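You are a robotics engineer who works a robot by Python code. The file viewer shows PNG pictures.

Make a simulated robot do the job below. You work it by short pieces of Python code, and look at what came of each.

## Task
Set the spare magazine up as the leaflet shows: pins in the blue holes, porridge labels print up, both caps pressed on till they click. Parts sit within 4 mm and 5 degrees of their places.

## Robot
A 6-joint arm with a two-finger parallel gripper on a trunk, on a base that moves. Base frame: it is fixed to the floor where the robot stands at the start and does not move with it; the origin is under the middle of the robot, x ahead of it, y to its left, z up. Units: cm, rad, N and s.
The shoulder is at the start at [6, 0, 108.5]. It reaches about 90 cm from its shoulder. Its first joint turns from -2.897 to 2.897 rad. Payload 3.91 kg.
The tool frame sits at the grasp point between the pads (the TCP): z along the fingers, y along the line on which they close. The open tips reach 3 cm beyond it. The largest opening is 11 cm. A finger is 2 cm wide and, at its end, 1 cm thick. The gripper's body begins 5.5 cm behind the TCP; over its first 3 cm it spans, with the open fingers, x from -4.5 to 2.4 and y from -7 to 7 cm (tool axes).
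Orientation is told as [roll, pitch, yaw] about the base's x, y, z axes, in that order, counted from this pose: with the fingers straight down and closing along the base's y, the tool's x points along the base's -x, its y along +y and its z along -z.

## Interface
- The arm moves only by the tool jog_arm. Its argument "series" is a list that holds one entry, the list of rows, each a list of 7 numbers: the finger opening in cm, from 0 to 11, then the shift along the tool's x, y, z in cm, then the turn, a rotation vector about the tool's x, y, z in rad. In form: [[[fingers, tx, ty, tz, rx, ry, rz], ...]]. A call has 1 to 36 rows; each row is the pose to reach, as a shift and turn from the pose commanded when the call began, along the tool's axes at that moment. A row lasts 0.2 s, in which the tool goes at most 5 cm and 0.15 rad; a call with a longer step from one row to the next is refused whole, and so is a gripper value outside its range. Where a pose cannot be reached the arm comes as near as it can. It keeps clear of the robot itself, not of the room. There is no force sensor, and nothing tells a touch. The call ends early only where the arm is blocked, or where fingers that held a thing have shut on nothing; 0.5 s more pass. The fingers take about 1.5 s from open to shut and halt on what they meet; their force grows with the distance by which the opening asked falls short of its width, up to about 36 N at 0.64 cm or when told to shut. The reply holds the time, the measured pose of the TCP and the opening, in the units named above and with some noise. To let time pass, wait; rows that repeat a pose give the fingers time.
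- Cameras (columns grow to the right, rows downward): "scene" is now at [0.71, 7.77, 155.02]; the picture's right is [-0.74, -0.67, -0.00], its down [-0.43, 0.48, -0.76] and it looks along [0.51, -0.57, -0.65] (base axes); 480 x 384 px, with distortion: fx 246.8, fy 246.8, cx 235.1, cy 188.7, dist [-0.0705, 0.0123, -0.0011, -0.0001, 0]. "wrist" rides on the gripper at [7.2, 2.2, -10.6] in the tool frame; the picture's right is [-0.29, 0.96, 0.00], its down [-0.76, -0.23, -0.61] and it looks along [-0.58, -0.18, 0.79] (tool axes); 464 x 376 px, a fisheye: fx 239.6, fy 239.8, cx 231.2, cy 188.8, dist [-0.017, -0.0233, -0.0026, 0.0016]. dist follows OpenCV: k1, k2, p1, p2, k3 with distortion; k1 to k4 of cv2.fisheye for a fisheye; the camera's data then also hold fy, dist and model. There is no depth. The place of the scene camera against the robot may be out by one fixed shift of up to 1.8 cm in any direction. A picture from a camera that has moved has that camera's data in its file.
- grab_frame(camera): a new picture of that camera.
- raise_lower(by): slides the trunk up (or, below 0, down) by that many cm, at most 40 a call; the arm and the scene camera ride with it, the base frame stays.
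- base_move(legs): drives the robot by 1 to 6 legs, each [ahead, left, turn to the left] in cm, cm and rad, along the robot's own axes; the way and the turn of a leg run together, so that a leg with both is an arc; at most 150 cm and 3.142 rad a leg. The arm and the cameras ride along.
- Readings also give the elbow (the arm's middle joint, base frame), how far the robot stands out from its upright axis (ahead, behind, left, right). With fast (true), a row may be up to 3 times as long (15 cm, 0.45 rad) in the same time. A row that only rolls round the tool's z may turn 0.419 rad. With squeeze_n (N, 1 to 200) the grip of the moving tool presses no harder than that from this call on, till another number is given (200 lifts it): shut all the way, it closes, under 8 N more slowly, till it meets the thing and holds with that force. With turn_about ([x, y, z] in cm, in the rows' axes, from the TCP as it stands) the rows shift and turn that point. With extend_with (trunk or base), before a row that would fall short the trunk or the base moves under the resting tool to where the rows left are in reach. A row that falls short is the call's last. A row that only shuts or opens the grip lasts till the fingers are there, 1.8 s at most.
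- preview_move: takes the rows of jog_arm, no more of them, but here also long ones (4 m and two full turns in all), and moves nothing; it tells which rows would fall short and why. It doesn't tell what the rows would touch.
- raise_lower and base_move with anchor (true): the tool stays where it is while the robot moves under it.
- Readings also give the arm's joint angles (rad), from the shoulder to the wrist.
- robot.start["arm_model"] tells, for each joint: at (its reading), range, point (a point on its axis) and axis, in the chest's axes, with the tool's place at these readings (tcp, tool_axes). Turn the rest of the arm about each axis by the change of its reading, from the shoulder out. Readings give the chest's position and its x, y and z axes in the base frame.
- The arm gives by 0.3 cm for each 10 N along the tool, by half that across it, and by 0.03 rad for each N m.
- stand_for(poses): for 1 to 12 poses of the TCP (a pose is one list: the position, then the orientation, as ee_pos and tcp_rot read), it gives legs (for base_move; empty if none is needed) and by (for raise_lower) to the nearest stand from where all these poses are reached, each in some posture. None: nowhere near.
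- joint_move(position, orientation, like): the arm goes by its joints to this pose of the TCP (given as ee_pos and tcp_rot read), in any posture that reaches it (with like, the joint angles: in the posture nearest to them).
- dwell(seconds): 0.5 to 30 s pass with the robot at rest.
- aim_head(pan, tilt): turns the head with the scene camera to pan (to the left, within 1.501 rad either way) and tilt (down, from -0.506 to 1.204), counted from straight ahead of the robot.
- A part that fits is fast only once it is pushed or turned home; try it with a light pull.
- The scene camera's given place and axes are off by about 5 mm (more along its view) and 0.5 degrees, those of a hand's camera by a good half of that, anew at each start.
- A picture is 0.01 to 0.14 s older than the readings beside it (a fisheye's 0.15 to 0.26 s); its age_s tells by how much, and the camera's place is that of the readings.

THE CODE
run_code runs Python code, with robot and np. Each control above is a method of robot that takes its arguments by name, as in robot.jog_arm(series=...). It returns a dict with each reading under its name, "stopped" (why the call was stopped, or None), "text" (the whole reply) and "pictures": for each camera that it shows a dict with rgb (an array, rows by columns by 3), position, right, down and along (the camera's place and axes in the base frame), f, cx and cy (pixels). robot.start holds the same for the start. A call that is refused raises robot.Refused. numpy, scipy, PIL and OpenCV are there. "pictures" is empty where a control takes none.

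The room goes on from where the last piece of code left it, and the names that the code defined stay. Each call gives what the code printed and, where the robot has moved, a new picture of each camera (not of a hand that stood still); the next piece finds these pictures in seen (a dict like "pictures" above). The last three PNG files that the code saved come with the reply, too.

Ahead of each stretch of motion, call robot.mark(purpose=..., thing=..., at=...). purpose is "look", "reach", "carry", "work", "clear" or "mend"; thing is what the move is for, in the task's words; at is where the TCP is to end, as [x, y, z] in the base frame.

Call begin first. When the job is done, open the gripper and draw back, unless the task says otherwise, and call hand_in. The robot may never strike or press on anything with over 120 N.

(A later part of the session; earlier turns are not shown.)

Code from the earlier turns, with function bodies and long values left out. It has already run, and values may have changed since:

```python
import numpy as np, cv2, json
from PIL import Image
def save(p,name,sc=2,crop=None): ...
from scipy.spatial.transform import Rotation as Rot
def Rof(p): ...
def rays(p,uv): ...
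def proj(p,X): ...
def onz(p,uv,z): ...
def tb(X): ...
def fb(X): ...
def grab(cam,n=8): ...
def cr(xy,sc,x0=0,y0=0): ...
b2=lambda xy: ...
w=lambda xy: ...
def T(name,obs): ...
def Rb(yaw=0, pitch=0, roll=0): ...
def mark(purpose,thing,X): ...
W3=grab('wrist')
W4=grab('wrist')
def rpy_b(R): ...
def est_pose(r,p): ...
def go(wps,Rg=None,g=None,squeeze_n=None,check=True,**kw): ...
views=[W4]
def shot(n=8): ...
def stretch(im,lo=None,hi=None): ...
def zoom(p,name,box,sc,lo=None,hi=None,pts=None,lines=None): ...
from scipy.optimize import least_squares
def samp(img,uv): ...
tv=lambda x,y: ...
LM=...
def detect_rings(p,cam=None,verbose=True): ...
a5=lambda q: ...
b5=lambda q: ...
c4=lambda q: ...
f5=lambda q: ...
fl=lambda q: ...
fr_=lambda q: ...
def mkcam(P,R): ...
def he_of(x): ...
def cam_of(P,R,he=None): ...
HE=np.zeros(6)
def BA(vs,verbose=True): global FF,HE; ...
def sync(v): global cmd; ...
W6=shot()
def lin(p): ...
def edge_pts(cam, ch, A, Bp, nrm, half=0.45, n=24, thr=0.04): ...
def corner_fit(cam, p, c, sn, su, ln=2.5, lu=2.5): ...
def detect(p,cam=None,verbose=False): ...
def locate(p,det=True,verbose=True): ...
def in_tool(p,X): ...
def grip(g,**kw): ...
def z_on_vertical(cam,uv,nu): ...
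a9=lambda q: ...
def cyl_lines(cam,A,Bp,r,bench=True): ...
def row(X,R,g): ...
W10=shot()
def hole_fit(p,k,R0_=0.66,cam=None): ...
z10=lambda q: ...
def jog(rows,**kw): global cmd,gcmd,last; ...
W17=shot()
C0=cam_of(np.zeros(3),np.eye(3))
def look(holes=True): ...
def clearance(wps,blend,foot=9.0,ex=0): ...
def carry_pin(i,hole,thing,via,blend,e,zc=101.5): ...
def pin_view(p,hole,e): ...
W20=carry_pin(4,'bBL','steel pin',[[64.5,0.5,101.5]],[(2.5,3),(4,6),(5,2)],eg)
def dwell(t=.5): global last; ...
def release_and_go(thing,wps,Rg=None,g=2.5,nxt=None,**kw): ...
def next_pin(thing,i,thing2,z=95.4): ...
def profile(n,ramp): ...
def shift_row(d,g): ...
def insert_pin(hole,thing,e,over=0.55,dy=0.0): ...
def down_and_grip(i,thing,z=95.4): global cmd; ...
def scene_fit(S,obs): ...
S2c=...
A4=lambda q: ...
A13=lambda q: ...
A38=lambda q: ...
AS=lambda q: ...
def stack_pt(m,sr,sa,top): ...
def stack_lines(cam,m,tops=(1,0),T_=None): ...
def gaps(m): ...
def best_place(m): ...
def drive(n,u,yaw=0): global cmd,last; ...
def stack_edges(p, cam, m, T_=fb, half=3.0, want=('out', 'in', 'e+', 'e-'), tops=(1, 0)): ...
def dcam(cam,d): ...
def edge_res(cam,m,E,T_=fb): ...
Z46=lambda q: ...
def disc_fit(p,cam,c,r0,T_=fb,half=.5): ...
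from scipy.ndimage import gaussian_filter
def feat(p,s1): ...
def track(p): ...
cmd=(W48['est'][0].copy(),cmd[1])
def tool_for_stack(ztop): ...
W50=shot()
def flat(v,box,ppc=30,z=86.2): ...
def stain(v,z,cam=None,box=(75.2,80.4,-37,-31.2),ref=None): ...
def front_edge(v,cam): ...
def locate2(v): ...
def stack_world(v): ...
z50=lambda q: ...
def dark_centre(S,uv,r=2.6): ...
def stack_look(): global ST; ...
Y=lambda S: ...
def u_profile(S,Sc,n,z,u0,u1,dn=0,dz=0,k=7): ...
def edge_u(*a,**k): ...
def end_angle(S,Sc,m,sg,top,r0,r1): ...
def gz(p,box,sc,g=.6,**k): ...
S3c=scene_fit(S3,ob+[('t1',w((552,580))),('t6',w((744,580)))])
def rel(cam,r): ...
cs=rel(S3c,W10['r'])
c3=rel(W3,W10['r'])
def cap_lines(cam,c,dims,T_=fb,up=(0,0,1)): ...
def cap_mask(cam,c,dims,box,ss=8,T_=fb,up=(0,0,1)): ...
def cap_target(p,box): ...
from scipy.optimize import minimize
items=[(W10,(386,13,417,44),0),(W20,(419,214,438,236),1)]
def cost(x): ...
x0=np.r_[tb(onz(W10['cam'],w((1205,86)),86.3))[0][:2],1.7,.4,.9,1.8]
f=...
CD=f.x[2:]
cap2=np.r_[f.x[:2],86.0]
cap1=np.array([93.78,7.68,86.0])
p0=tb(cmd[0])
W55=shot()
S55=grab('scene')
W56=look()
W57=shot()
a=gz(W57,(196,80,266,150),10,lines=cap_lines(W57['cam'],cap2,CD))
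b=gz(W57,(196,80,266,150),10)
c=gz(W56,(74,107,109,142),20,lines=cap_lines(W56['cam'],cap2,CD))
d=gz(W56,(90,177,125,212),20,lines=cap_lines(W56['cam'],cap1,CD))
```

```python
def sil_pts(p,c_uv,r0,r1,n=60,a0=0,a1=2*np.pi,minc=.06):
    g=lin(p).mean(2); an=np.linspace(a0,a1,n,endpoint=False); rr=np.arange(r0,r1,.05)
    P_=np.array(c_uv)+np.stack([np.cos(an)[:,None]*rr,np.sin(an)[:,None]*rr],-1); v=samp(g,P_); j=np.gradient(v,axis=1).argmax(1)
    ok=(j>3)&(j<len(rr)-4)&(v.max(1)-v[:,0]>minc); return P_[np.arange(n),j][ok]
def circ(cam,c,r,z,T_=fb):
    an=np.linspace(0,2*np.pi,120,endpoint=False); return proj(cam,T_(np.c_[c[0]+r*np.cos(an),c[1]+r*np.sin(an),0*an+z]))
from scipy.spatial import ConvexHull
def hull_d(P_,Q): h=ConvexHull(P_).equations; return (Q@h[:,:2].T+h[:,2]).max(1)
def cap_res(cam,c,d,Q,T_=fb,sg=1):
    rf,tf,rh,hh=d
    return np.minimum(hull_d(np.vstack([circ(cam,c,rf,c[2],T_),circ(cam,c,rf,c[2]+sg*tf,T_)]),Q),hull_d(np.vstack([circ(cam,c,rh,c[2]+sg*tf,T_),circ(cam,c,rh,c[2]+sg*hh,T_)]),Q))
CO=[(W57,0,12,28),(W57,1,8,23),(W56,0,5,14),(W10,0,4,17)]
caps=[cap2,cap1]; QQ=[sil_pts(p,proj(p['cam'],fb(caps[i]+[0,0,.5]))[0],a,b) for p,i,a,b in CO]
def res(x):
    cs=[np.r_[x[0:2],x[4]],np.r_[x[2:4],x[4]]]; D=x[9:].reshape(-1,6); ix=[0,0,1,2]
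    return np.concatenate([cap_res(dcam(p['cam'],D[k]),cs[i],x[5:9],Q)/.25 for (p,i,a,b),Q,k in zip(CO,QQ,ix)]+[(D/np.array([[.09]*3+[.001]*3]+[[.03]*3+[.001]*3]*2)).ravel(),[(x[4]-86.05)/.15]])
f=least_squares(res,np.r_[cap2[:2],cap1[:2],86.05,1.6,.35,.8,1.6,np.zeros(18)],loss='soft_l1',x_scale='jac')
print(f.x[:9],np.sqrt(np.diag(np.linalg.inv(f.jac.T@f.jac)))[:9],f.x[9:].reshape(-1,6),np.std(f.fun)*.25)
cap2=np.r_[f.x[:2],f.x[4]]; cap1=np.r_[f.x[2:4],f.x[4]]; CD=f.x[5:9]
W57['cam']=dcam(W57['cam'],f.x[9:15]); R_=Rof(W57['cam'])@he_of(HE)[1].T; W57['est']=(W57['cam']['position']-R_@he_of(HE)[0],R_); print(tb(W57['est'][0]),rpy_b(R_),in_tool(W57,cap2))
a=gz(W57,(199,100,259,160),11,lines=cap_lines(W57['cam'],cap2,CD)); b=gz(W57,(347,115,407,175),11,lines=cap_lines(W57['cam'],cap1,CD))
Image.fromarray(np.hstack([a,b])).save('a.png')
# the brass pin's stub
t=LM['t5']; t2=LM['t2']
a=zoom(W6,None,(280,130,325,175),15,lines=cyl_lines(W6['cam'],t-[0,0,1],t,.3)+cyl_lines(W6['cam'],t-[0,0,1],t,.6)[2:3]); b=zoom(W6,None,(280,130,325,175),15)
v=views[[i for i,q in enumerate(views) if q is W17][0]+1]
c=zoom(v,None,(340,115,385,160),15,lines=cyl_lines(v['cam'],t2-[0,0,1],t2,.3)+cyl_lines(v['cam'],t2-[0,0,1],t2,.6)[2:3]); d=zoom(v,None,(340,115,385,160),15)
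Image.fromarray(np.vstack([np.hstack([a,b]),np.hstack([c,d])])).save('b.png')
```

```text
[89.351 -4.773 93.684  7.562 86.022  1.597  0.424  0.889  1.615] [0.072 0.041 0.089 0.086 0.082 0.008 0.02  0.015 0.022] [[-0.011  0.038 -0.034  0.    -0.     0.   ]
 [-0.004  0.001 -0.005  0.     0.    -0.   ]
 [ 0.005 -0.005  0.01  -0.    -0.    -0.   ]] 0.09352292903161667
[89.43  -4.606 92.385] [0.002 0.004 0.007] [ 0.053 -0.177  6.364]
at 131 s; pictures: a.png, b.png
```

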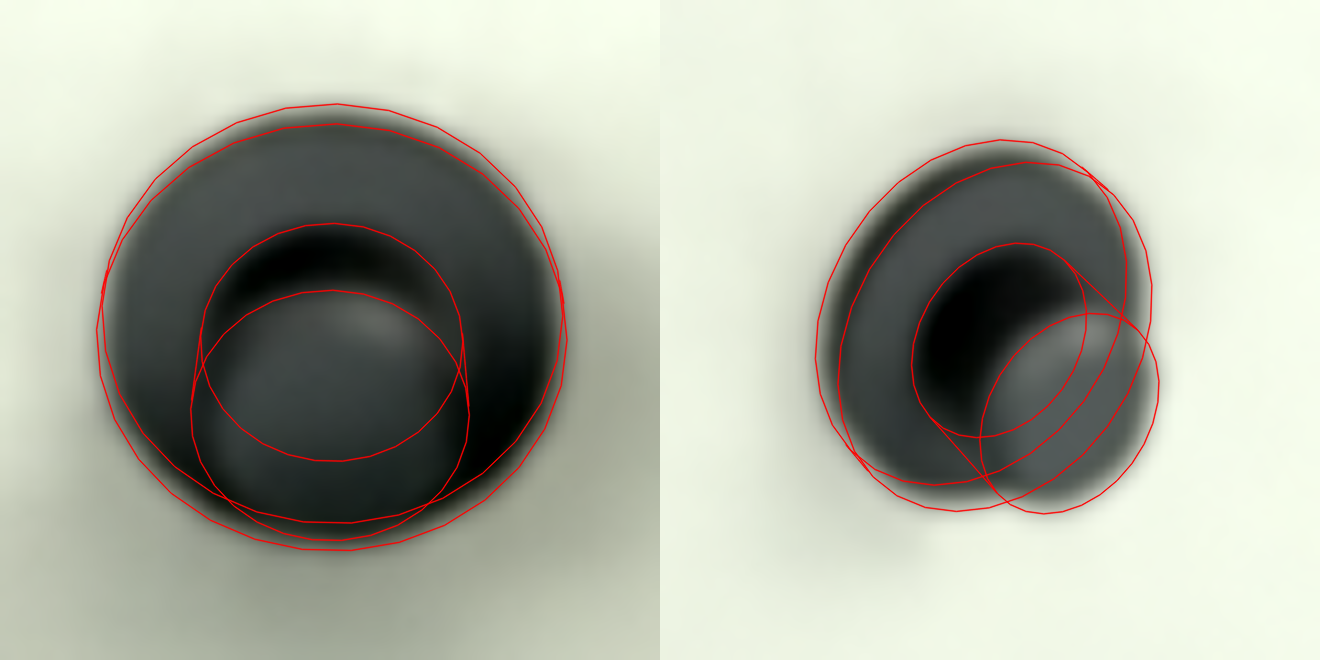

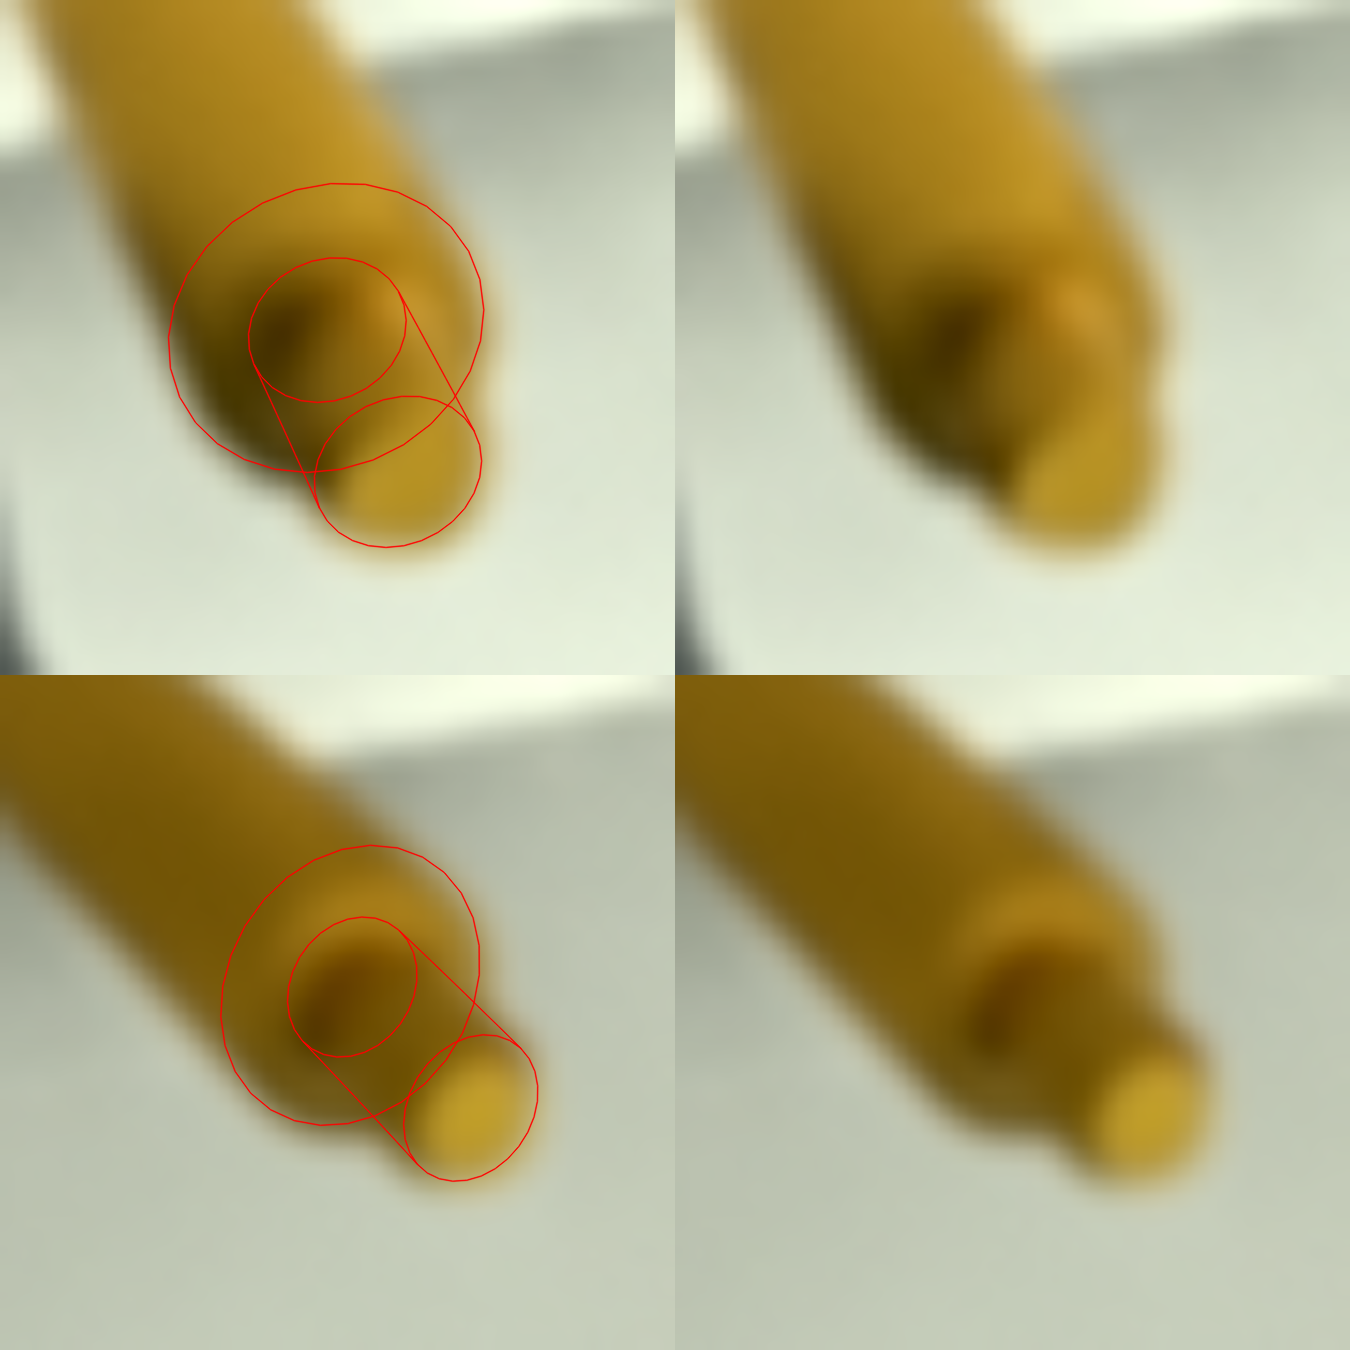

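```python
cmd=((W57['est'][0]+W57['prior'][0])/2,Rot.from_rotvec(Rot.from_matrix(W57['est'][1]@cmd[1].T).as_rotvec()*.6).as_matrix()@cmd[1])
tg=cap2+[0,0,3.53]; mark('reach','cap',tg)
go([tg+[0,0,1.6],tg],Rb(),g=3.6,vmax=1.2,ramp=1,blend=.6)
def cap_in_tool(p,z0=None,a0=0,a1=2*np.pi,name='a.png',x0=(0,0)):
    c0=proj(C0,[x0[0],x0[1],3.2])[0]; Q=sil_pts(p,c0,17,33,n=70,a0=a0,a1=a1,minc=.04)
    f=least_squares(lambda x:np.r_[cap_res(C0,x,CD,Q,T_=lambda X:X,sg=-1)/.25,(x[2]-z0)/.03],[*x0,z0],loss='cauchy')
    print('cap in tool',f.x,len(Q),np.median(abs(f.fun))*.25)
    box=(197,110,267,180); Image.fromarray(np.hstack([gz(p,box,10,lines=cap_lines(C0,f.x,CD,T_=None,up=(0,0,-1)),pts=Q),gz(p,box,10)])).save(name); return f.x
def plain():
    p=shot(); p['est']=p['prior']=est_pose(p['r'],p); p['cam']=cam_of(*p['est']); return p
W58=plain(); e=in_tool(W58,cap2); print(e); ct=cap_in_tool(W58,e[2])
```

```text
5 rows
t 132.3 tcp(n,u,z) [89.389 -4.776 89.59 ] rpy [0.002, -0.002, -0.002] grip 3.7 q [-0.052, 1.134, 0.0, 0.852, 0.002, 1.152, 0.049] base [22.107 -7.667] -0.001 chest z 108.47 stopped None
cmd   [89.351 -4.773 89.552] [-0.  0.  0.]
read  [89.389 -4.776 89.59 ] [ 2. -2. -2.]
fk    [89.35  -4.919 89.71 ] [ 1.5 -2.  -2.5]
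cam   [89.424 -4.976 89.68 ] [ 1.4 -3.1 -4.3]
[0.045 0.111 3.638]
cap in tool [0.004 0.051 3.739] 62 0.1554980931343266
at 132 s; pictures: scene, wrist, a.png
```

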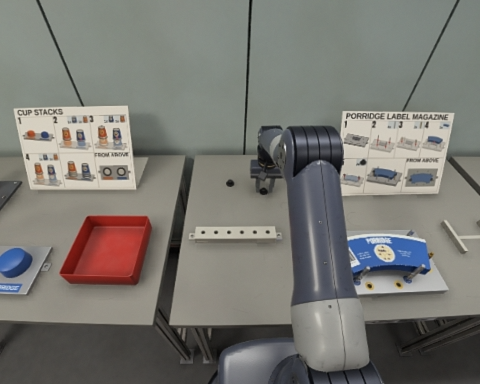

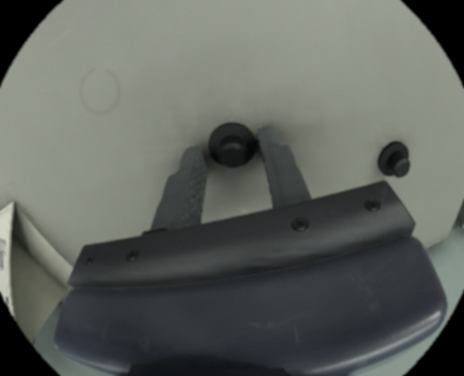

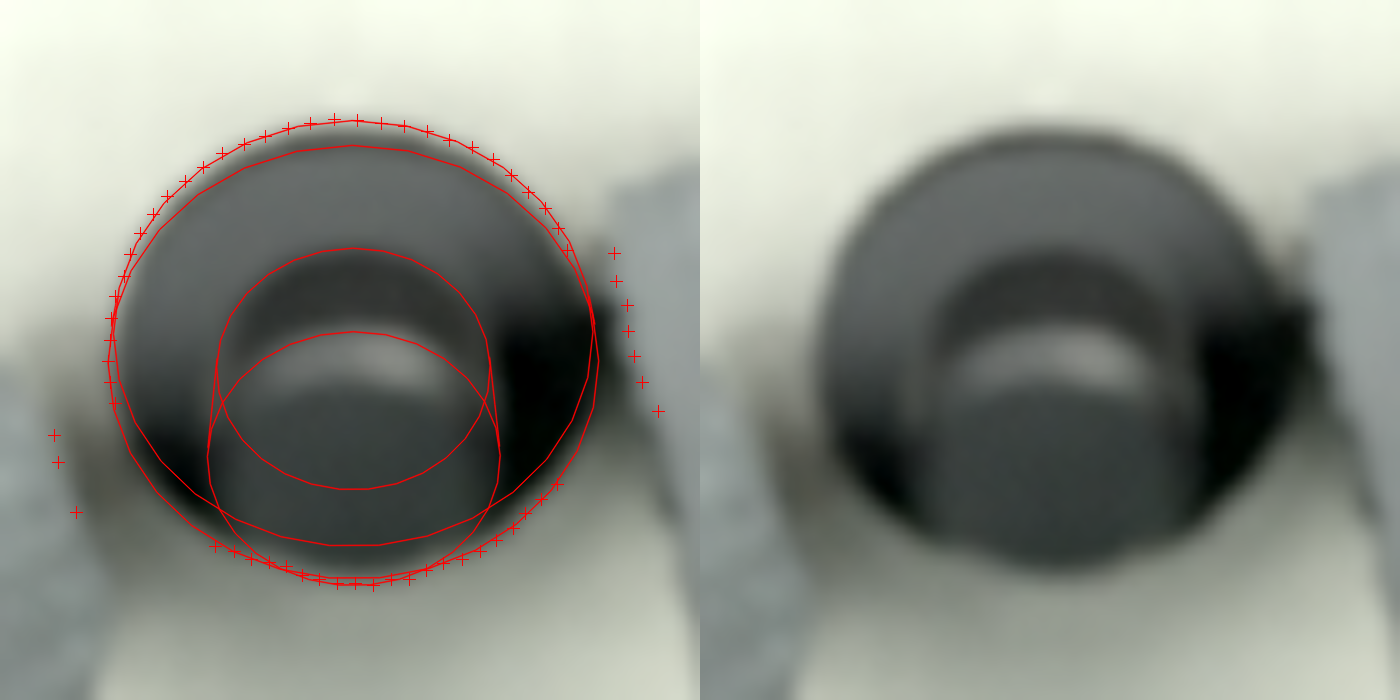

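```python
jog([shift_row([0,.03,-.1],2.6),shift_row([0,.04,-.19],2.2),shift_row([0,.04,-.19],0)])
W59=plain(); e=in_tool(W59,cap2); print(e); ct=cap_in_tool(W59,e[2],np.pi*1.05,np.pi*1.75)
```

```text
t 133.4 tcp(n,u,z) [89.205 -4.786 89.43 ] rpy [0.0, 0.0, -0.002] grip 1.67 q [-0.054, 1.14, 0.0, 0.85, 0.0, 1.15, 0.052] base [22.107 -7.667] -0.001 chest z 108.47 stopped None
cmd   [89.351 -4.733 89.362] [-0.  0.  0.]
read  [89.205 -4.786 89.43 ] [ 0.  0. -2.]
fk    [89.34  -4.838 89.408] [-0.4 -0.2 -2.7]
cam   [89.322 -4.773 89.289] [ 0.5 -1.4 -3.1]
[-0.06   0.026  3.354]
cap in tool [0.003 0.006 3.354] 70 0.09585080031846971
at 133 s; pictures: scene, wrist, a.png
```

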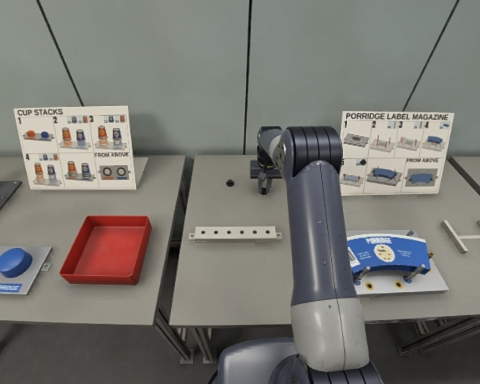

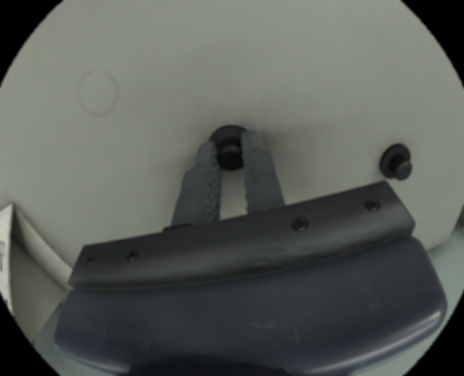

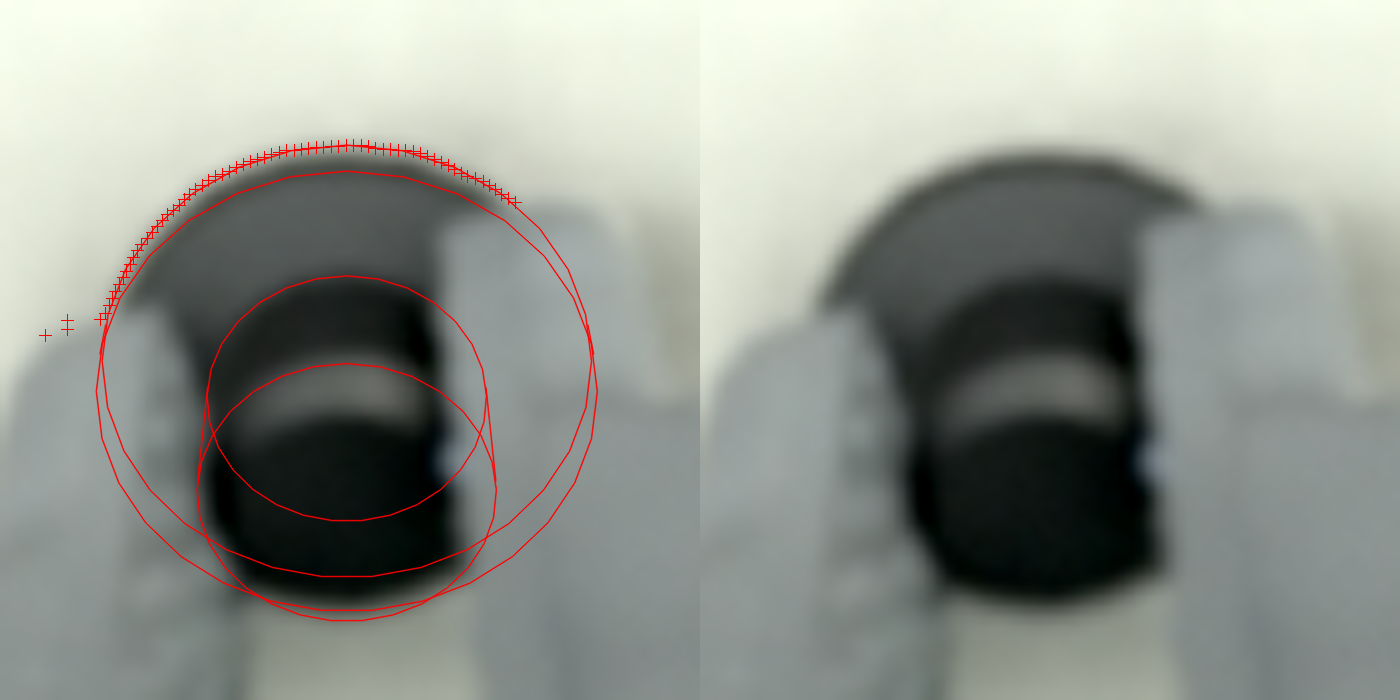

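```python
def cap_in_tool(p,z0=3.5,sz=.1,name='a.png',open_=False):
    c0=proj(C0,[0,0,3.2])[0]
    Q=sil_pts(p,c0,17,30,n=70,minc=.04) if open_ else np.vstack([sil_pts(p,c0,17,30,n=30,a0=np.pi*1.12,a1=np.pi*1.72,minc=.04),sil_pts(p,c0,17,30,n=10,a0=np.pi*.42,a1=np.pi*.6,minc=.03)])
    f=least_squares(lambda x:np.r_[cap_res(C0,x,CD,Q,T_=lambda X:X,sg=-1)/.25,(x[2]-z0)/sz],[0,0,z0],loss='soft_l1')
    f=least_squares(lambda x:np.r_[cap_res(C0,x,CD,Q,T_=lambda X:X,sg=-1)/.25,(x[2]-z0)/sz],f.x,loss='cauchy')
    print('cap in tool',f.x,len(Q),np.median(abs(f.fun))*.25)
    box=(197,105,267,180); Image.fromarray(np.hstack([gz(p,box,10,lines=cap_lines(C0,f.x,CD,T_=None,up=(0,0,-1)),pts=Q),gz(p,box,10)])).save(name); return f.x
cap_in_tool(W58,3.7,1,open_=True); cap_in_tool(W59,3.5,1); ct=cap_in_tool(W59,3.48,.05)
cmd=(W59['est'][0].copy(),cmd[1]); p0=tb(cmd[0]); h=LM['bR']
mark('carry','cap',[h[0],h[1],98.1])
go([[p0[0]-1,p0[1],104.5],[h[0]+ct[0],h[1],105],[h[0]+ct[0],h[1],103.8]],vmax=3.2,ramp=3,blend=[(12,14),(3,1.2)])
W60=look(False); locate(W60); ct=cap_in_tool(W60,ct[2],.05)
zoom(W60,'b.png',(0,0,464,300),3,lines=cyl_lines(W60['cam'],[h[0],h[1],94.66],[h[0],h[1],95.56],.35))
```

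```text
cap in tool [-0.001  0.046  3.755] 53 0.12352362723960653
cap in tool [-0.039 -0.012  3.468] 40 0.08885404750682824
cap in tool [-0.041 -0.013  3.472] 40 0.08706194498944342
24 rows
t 139.2 tcp(n,u,z) [ 57.365 -46.962 103.74 ] rpy [0.002, 0.0, -0.002] grip 1.67 q [0.923, 0.625, 0.0, 1.335, 0.002, 1.182, -0.927] base [22.107 -7.667] -0.001 chest z 108.48 stopped None
cmd   [ 57.309 -47.035 103.8  ] [-0.  0.  0.]
read  [ 57.365 -46.962 103.74 ] [ 2.  0. -2.]
fk    [ 57.441 -46.977 103.709] [ 1.9 -0.5 -1.5]
cam   [ 57.445 -46.946 103.714] [ 1.2 -0.9 -1.2]
vis   [ 57.302 -47.085 103.692] [ 1.4 -0.3 -1.5] d [-0.157 -0.062 -0.029]
vis   [ 57.3   -47.085 103.693] [ 1.4 -0.3 -1.6] d [-0.158 -0.061 -0.028]
  res {'bFR': 0.27, 'yR': 0.17, 'yFL': 0.03, 'yFR': 0.11, 'cFR': 0.07}
cap in tool [-0.047 -0.012  3.467] 40 0.06917377831511828
at 139 s; pictures: scene, wrist, a.png, b.png
```

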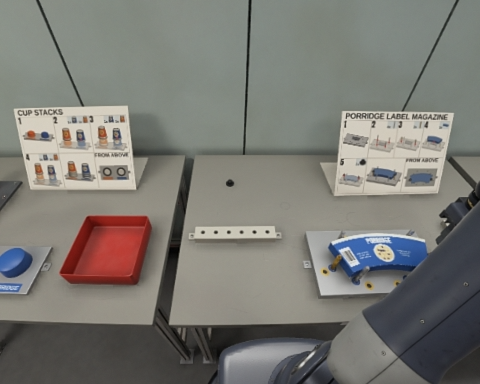

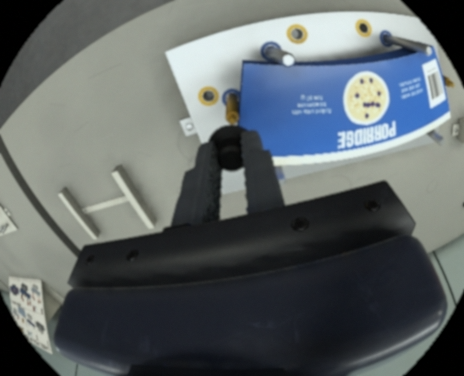

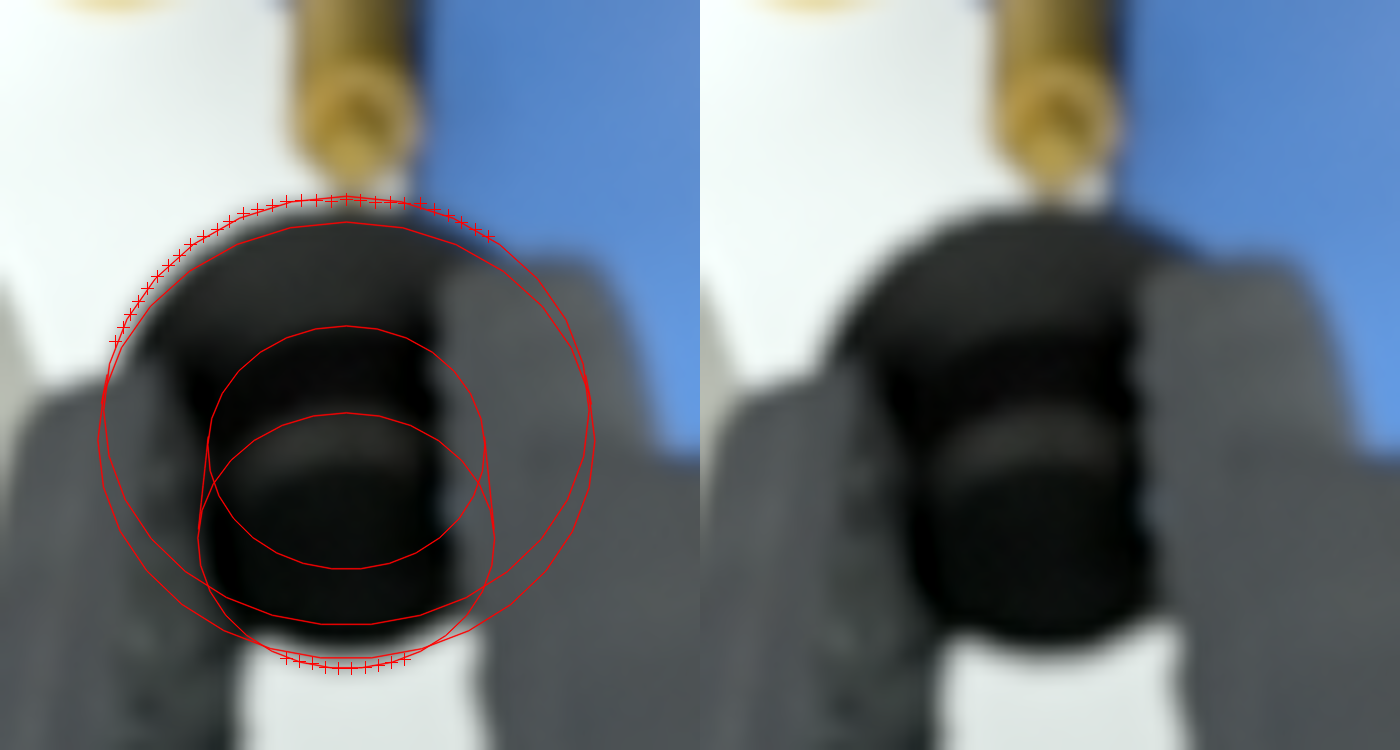

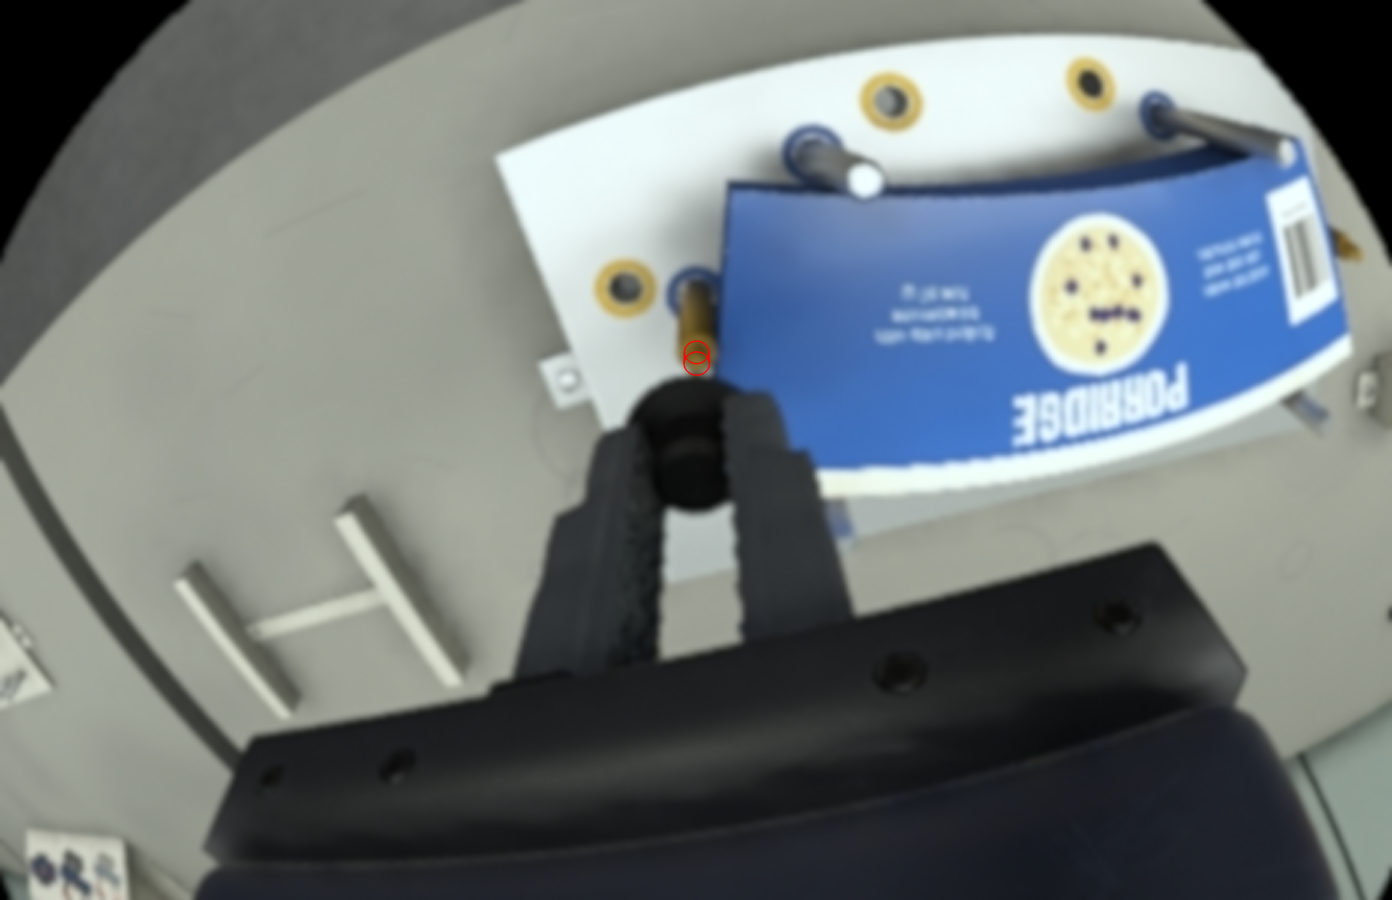

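```python
print('stub',tb(onz(W60['cam'],cr((353,165),10,197,105),95.56)),'shoulder',tb(onz(W60['cam'],cr((355,122),10,197,105),94.62)),h)
def cap_world(p): return tb(p['est'][0]+p['est'][1]@ct)
cmd=((W60['est'][0]+W60['prior'][0]-fb([.07,0,0]))/2,cmd[1])
tg=np.array([h[0]+ct[0],h[1]-ct[1],99.5])
go([tg+[0,0,2],tg],vmax=1.5,ramp=1,blend=.5)
W61=look(False); locate(W61); print('cap',cap_world(W61),h)
zoom(W61,'b.png',(160,60,310,180),8,lines=cyl_lines(W61['cam'],h,[h[0],h[1],94.66],.6))
```

```text
stub [[ 57.381 -47.036  95.56 ]] shoulder [[ 57.351 -47.005  94.62 ]] [ 57.349 -47.035  88.551]
5 rows
t 140.5 tcp(n,u,z) [ 57.243 -47.009  99.4  ] rpy [0.002, 0.0, -0.002] grip 1.67 q [0.925, 0.682, 0.0, 1.381, 0.002, 1.079, -0.929] base [22.107 -7.667] -0.001 chest z 108.48 stopped None
cmd   [ 57.303 -47.022  99.5  ] [-0.  0.  0.]
read  [ 57.243 -47.009  99.4  ] [ 2.  0. -2.]
fk    [ 57.361 -47.041  99.583] [ 1.9 -0.5 -1.6]
cam   [ 57.274 -47.113  99.569] [ 0.2 -2.7 -3. ]
vis   [ 57.184 -47.069  99.475] [ 1.4 -0.9 -2. ] d [-0.105  0.033 -0.042]
vis   [ 57.183 -47.069  99.473] [ 1.4 -0.9 -2. ] d [-0.105  0.034 -0.044]
  res {'bFL': 0.18, 'bFR': 0.08, 'yR': 0.04, 'yFL': 0.07, 'yFR': 0.06, 'cFR': 0.13}
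cap [ 57.233 -47.076  96.006] [ 57.349 -47.035  88.551]
at 141 s; pictures: scene, wrist, b.png
```

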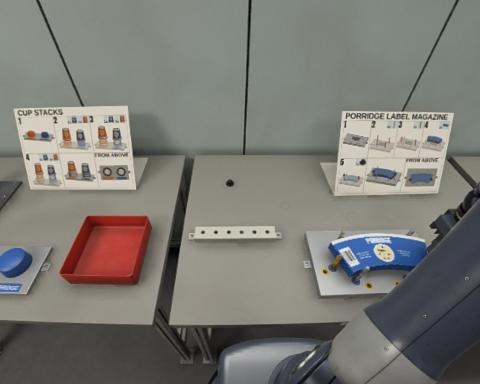

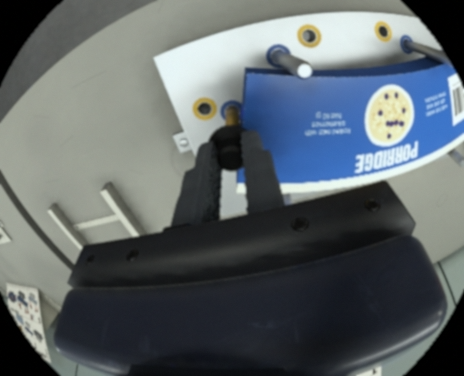

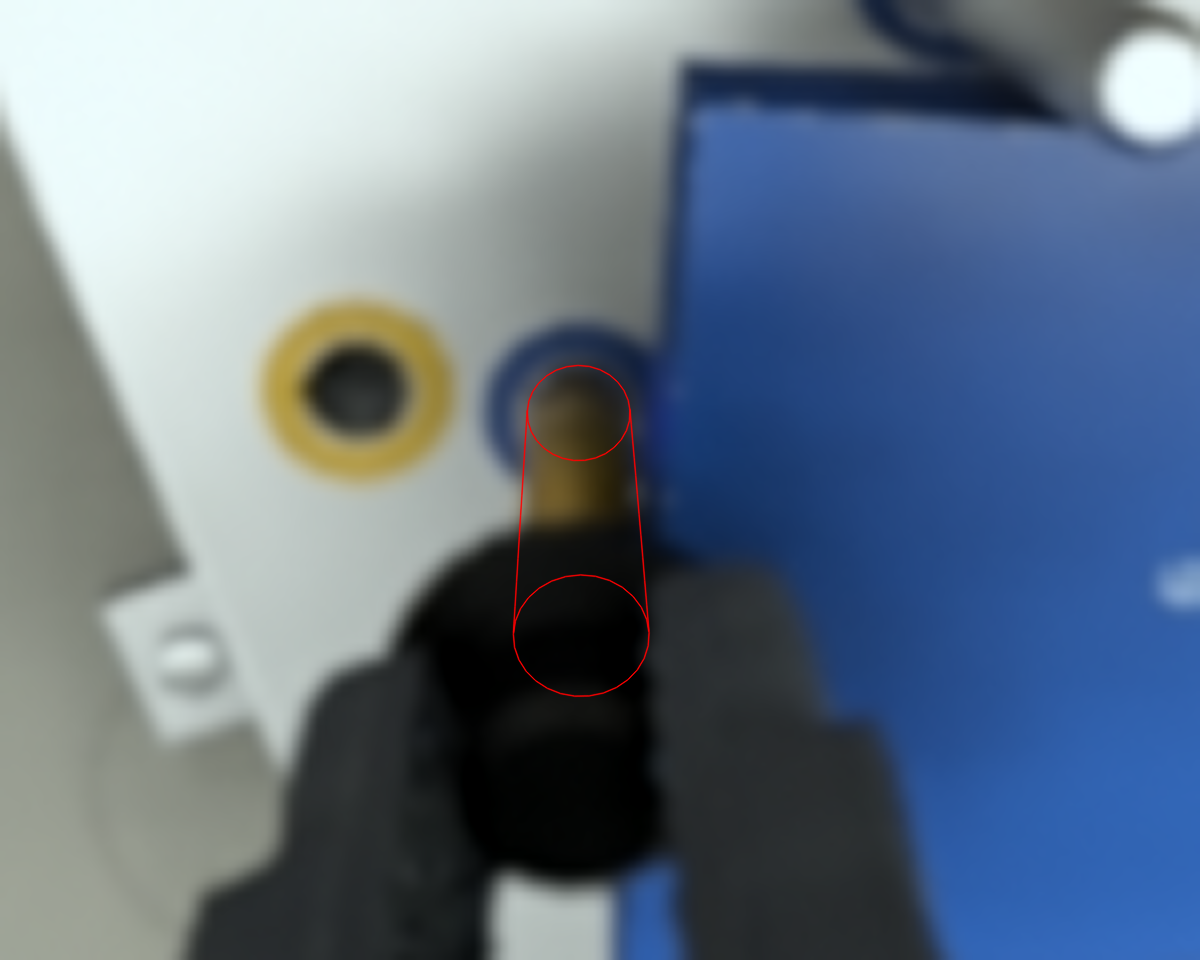

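```python
def cap_check(name='a.png'):
    global ct
    p=look(False); locate(p); c=cap_in_tool(p,ct[2],.04,name=name); p['ct']=c
    print('cap bottom',tb(p['est'][0]+p['est'][1]@c),'aim is lower by',round(p['est'][0][2]-cmd[0][2],3),'by readings',round(p['prior'][0][2]-cmd[0][2],3)); return p
sync(W61); p0=tb(cmd[0])+[.12,.04,0]
mark('work','cap',[p0[0],p0[1],98.1])
go([p0-[0,0,.15],[p0[0],p0[1],98.0]],vmax=.35,ramp=1,blend=.08)
W62=cap_check()
```

```text
7 rows
t 142.1 tcp(n,u,z) [ 57.318 -47.073  98.19 ] rpy [-0.004, 0.002, -0.002] grip 1.67 q [0.922, 0.702, 0.0, 1.393, -0.002, 1.045, -0.922] base [22.107 -7.667] -0.001 chest z 108.48 stopped None
cmd   [ 57.303 -47.029  98.   ] [-0.  0.  0.]
read  [ 57.318 -47.073  98.19 ] [-4.  2. -2.]
fk    [ 57.432 -47.031  98.268] [-1.7  1.1 -3.7]
cam   [ 57.39  -47.036  98.262] [-2.4  0.4 -2.9]
vis   [ 57.356 -46.948  98.224] [-2.4  1.1 -2.5] d [ 0.021  0.099 -0.016]
vis   [ 57.356 -46.95   98.231] [-2.4  1.2 -2.6] d [ 0.02   0.097 -0.009]
  res {'bFR': 0.05, 'yR': 0.09, 'yFL': 0.14, 'yFR': 0.09, 'cFR': 0.14, 'bFL': 0.28}
cap in tool [-0.044 -0.009  3.465] 33 0.08175223460874292
cap bottom [ 57.396 -46.968  94.766] aim is lower by 0.231 by readings 0.24
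at 142 s; pictures: scene, wrist, a.png
```

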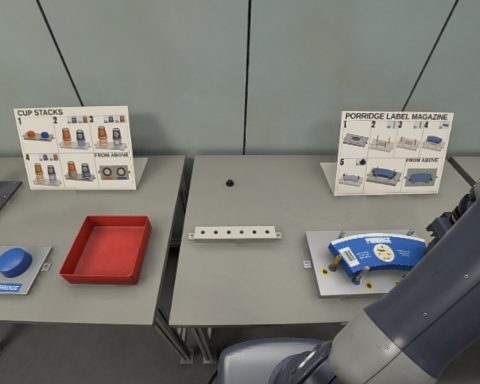

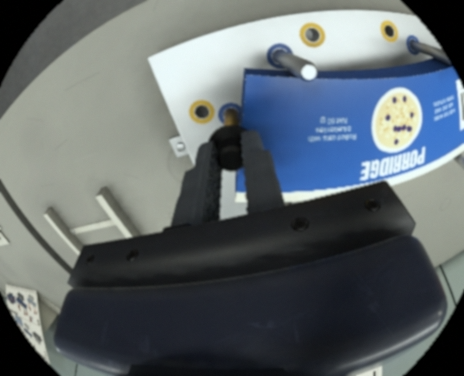

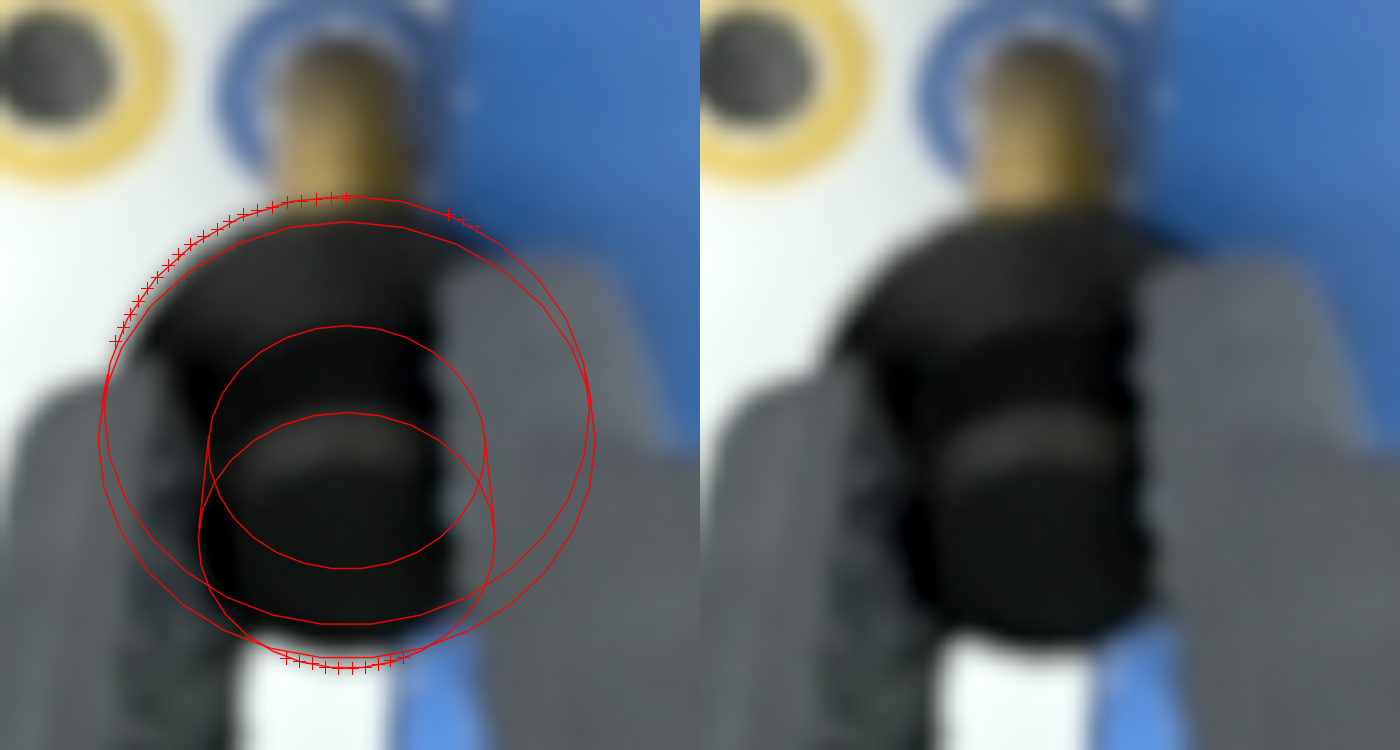

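```python
go([tb(cmd[0])+[0,-.02,-.75]],vmax=.3,ramp=1)
W63=cap_check()
```

```text
5 rows
t 143.2 tcp(n,u,z) [ 57.367 -47.083  98.18 ] rpy [-0.003, -0.003, -0.001] grip 1.67 q [0.92, 0.705, 0.0, 1.389, -0.002, 1.044, -0.922] base [22.107 -7.667] -0.001 chest z 108.52 stopped None
cmd   [ 57.303 -47.049  97.25 ] [-0.  0.  0.]
read  [ 57.367 -47.083  98.18 ] [-3. -3. -1.]
fk    [ 57.44  -46.99   98.324] [-4.  -0.8 -1.6]
cam   [ 57.385 -46.939  98.146] [-2.2 -1.5 -3.4]
vis   [ 57.392 -46.998  98.178] [-2.9 -1.8 -2. ] d [-0.002  0.008 -0.039]
vis   [ 57.393 -46.998  98.175] [-2.9 -1.8 -2. ] d [-0.001  0.007 -0.042]
  res {'bR': 0.24, 'bFL': 0.2, 'bFR': 0.09, 'yR': 0.19, 'yFL': 0.11, 'yFR': 0.06, 'cFR': 0.24}
cap in tool [-0.029 -0.001  3.437] 34 0.11385901548118227
cap bottom [ 57.429 -47.008  94.737] aim is lower by 0.925 by readings 0.967
at 143 s; pictures: scene, wrist, a.png
```

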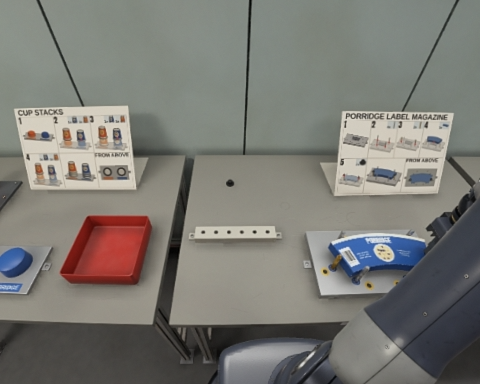

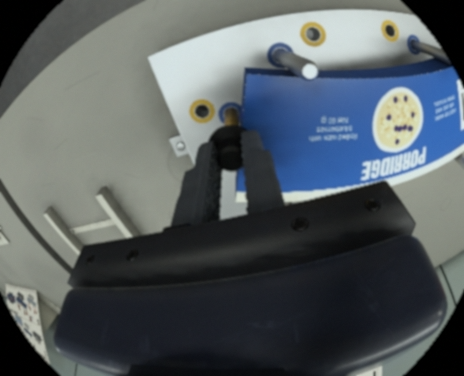

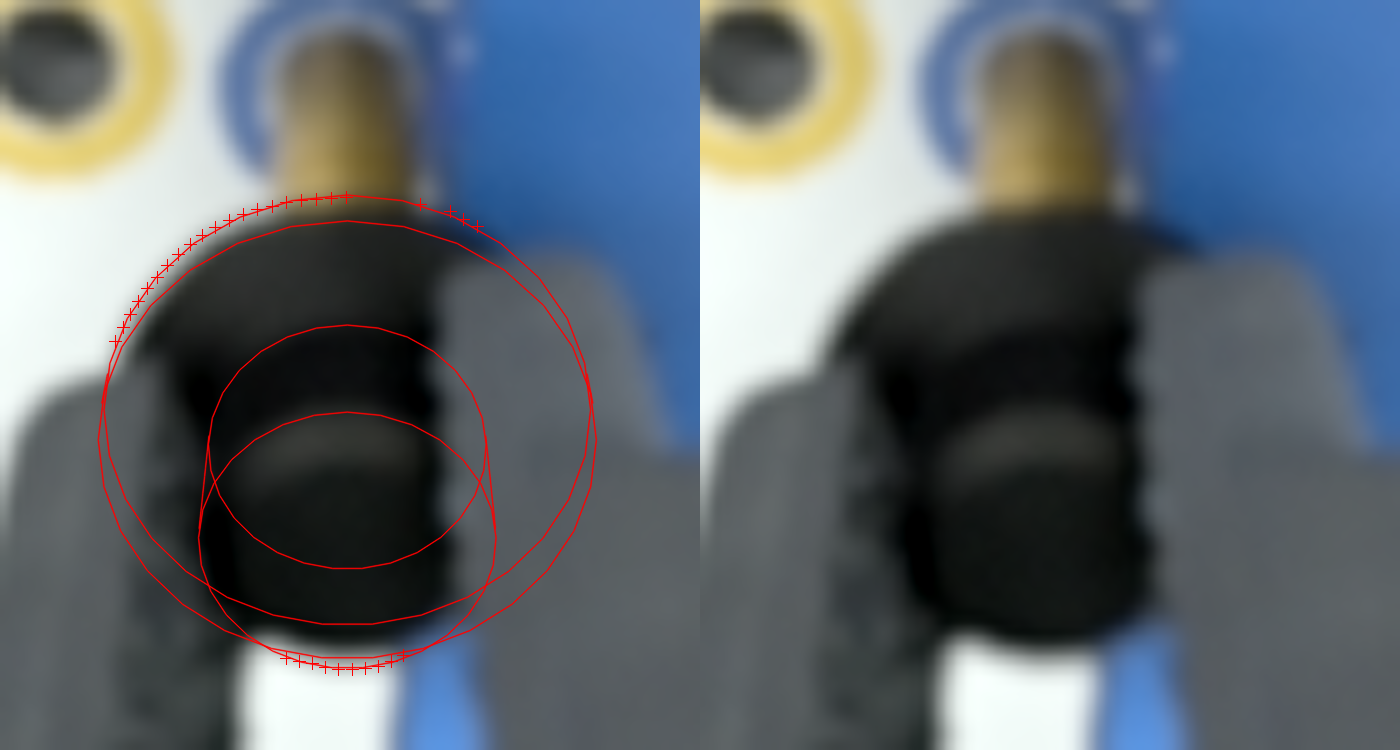

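```python
go([tb(cmd[0])+[-.05,0,-.75]],vmax=.3,ramp=1)
W64=cap_check()
```

```text
5 rows
t 144.3 tcp(n,u,z) [ 57.344 -47.105  98.17 ] rpy [-0.004, -0.005, -0.003] grip 1.67 q [0.922, 0.707, 0.0, 1.389, 0.002, 1.038, -0.925] base [22.107 -7.667] -0.001 chest z 108.48 stopped None
cmd   [ 57.253 -47.049  96.5  ] [-0.  0.  0.]
read  [ 57.344 -47.105  98.17 ] [-4. -5. -3.]
fk    [ 57.493 -47.114  98.236] [-5.9 -6.4 -2.6]
cam   [ 57.414 -47.058  98.205] [-4.9 -7.4 -1.3]
vis   [ 57.374 -47.011  98.159] [-4.8 -6.3 -2. ] d [-0.004  0.093 -0.044]
vis   [ 57.374 -47.011  98.158] [-4.8 -6.3 -1.9] d [-0.004  0.092 -0.045]
  res {'bR': 0.06, 'bFL': 0.17, 'bFR': 0.19, 'yR': 0.11, 'yFL': 0.08, 'yFR': 0.08, 'cFR': 0.16}
cap in tool [-0.029 -0.001  3.438] 34 0.0989820534076955
cap bottom [ 57.425 -47.029  94.72 ] aim is lower by 1.658 by readings 1.703
at 144 s; pictures: scene, wrist, a.png
```

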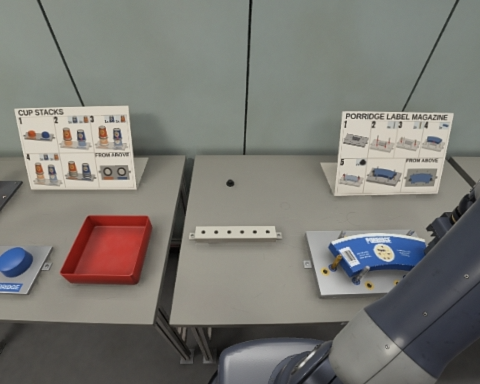

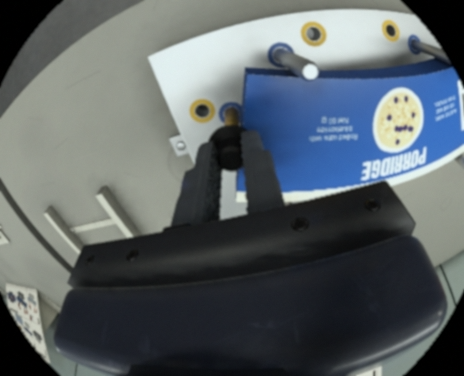

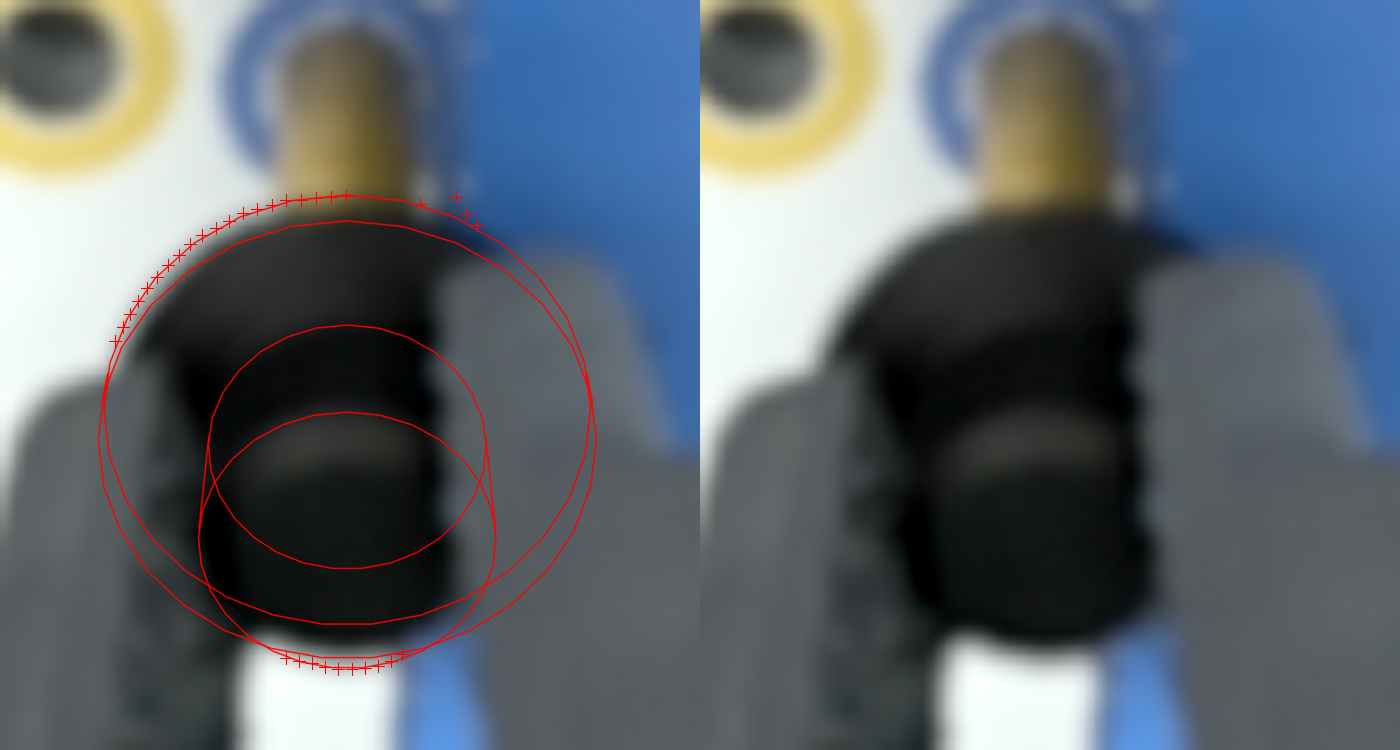

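```python
W64b=grab('wrist',40); W64b['cam']=W64['cam']
p0=tb(cmd[0])
go([[57.29,-47.04,98.45]],vmax=.5,ramp=1)
W65=cap_check(); W65b=grab('wrist',40); W65b['cam']=W65['cam']
def hp(p,box,sc=20):
    x0,y0,x1,y1=box; g=p['f32'].mean(2); g=g-gaussian_filter(g,(2.0,0)); return stretch(cv2.resize(g[y0:y1,x0:x1],None,fx=sc,fy=sc,interpolation=cv2.INTER_CUBIC),-4,4)
box=(215,98,249,132)
Image.fromarray(np.vstack([np.hstack([zoom(v,None,box,20,10,170) for v in (W64b,W65b)]),np.dstack([np.hstack([hp(v,box) for v in (W64b,W65b)])]*3)])).save('b.png')
```

```text
7 rows
t 145.9 tcp(n,u,z) [ 57.483 -47.072  98.57 ] rpy [0.0, 0.001, -0.003] grip 1.67 q [0.92, 0.7, 0.0, 1.384, 0.0, 1.058, -0.922] base [22.107 -7.667] -0.001 chest z 108.52 stopped None
cmd   [ 57.29 -47.04  98.45] [-0.  0.  0.]
read  [ 57.483 -47.072  98.57 ] [ 0.  1. -3.]
fk    [ 57.537 -46.907  98.659] [ 0.9  1.  -2.6]
cam   [ 57.465 -47.013  98.652] [-0.7  1.3 -1.4]
vis   [ 57.415 -47.069  98.467] [ 0.1  1.1 -2.3] d [-0.103 -0.03  -0.16 ]
vis   [ 57.414 -47.07   98.468] [ 0.1  1.1 -2.3] d [-0.104 -0.031 -0.159]
  res {'bR': 0.11, 'bFR': 0.14, 'yR': 0.03, 'yFL': 0.09, 'yFR': 0.15, 'cFR': 0.28, 'bFL': 0.13}
cap in tool [-0.037 -0.011  3.456] 33 0.0989861866055044
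cap bottom [ 57.447 -47.081  95.012] aim is lower by 0.018 by readings 0.177
at 146 s; pictures: scene, wrist, a.png, b.png
```

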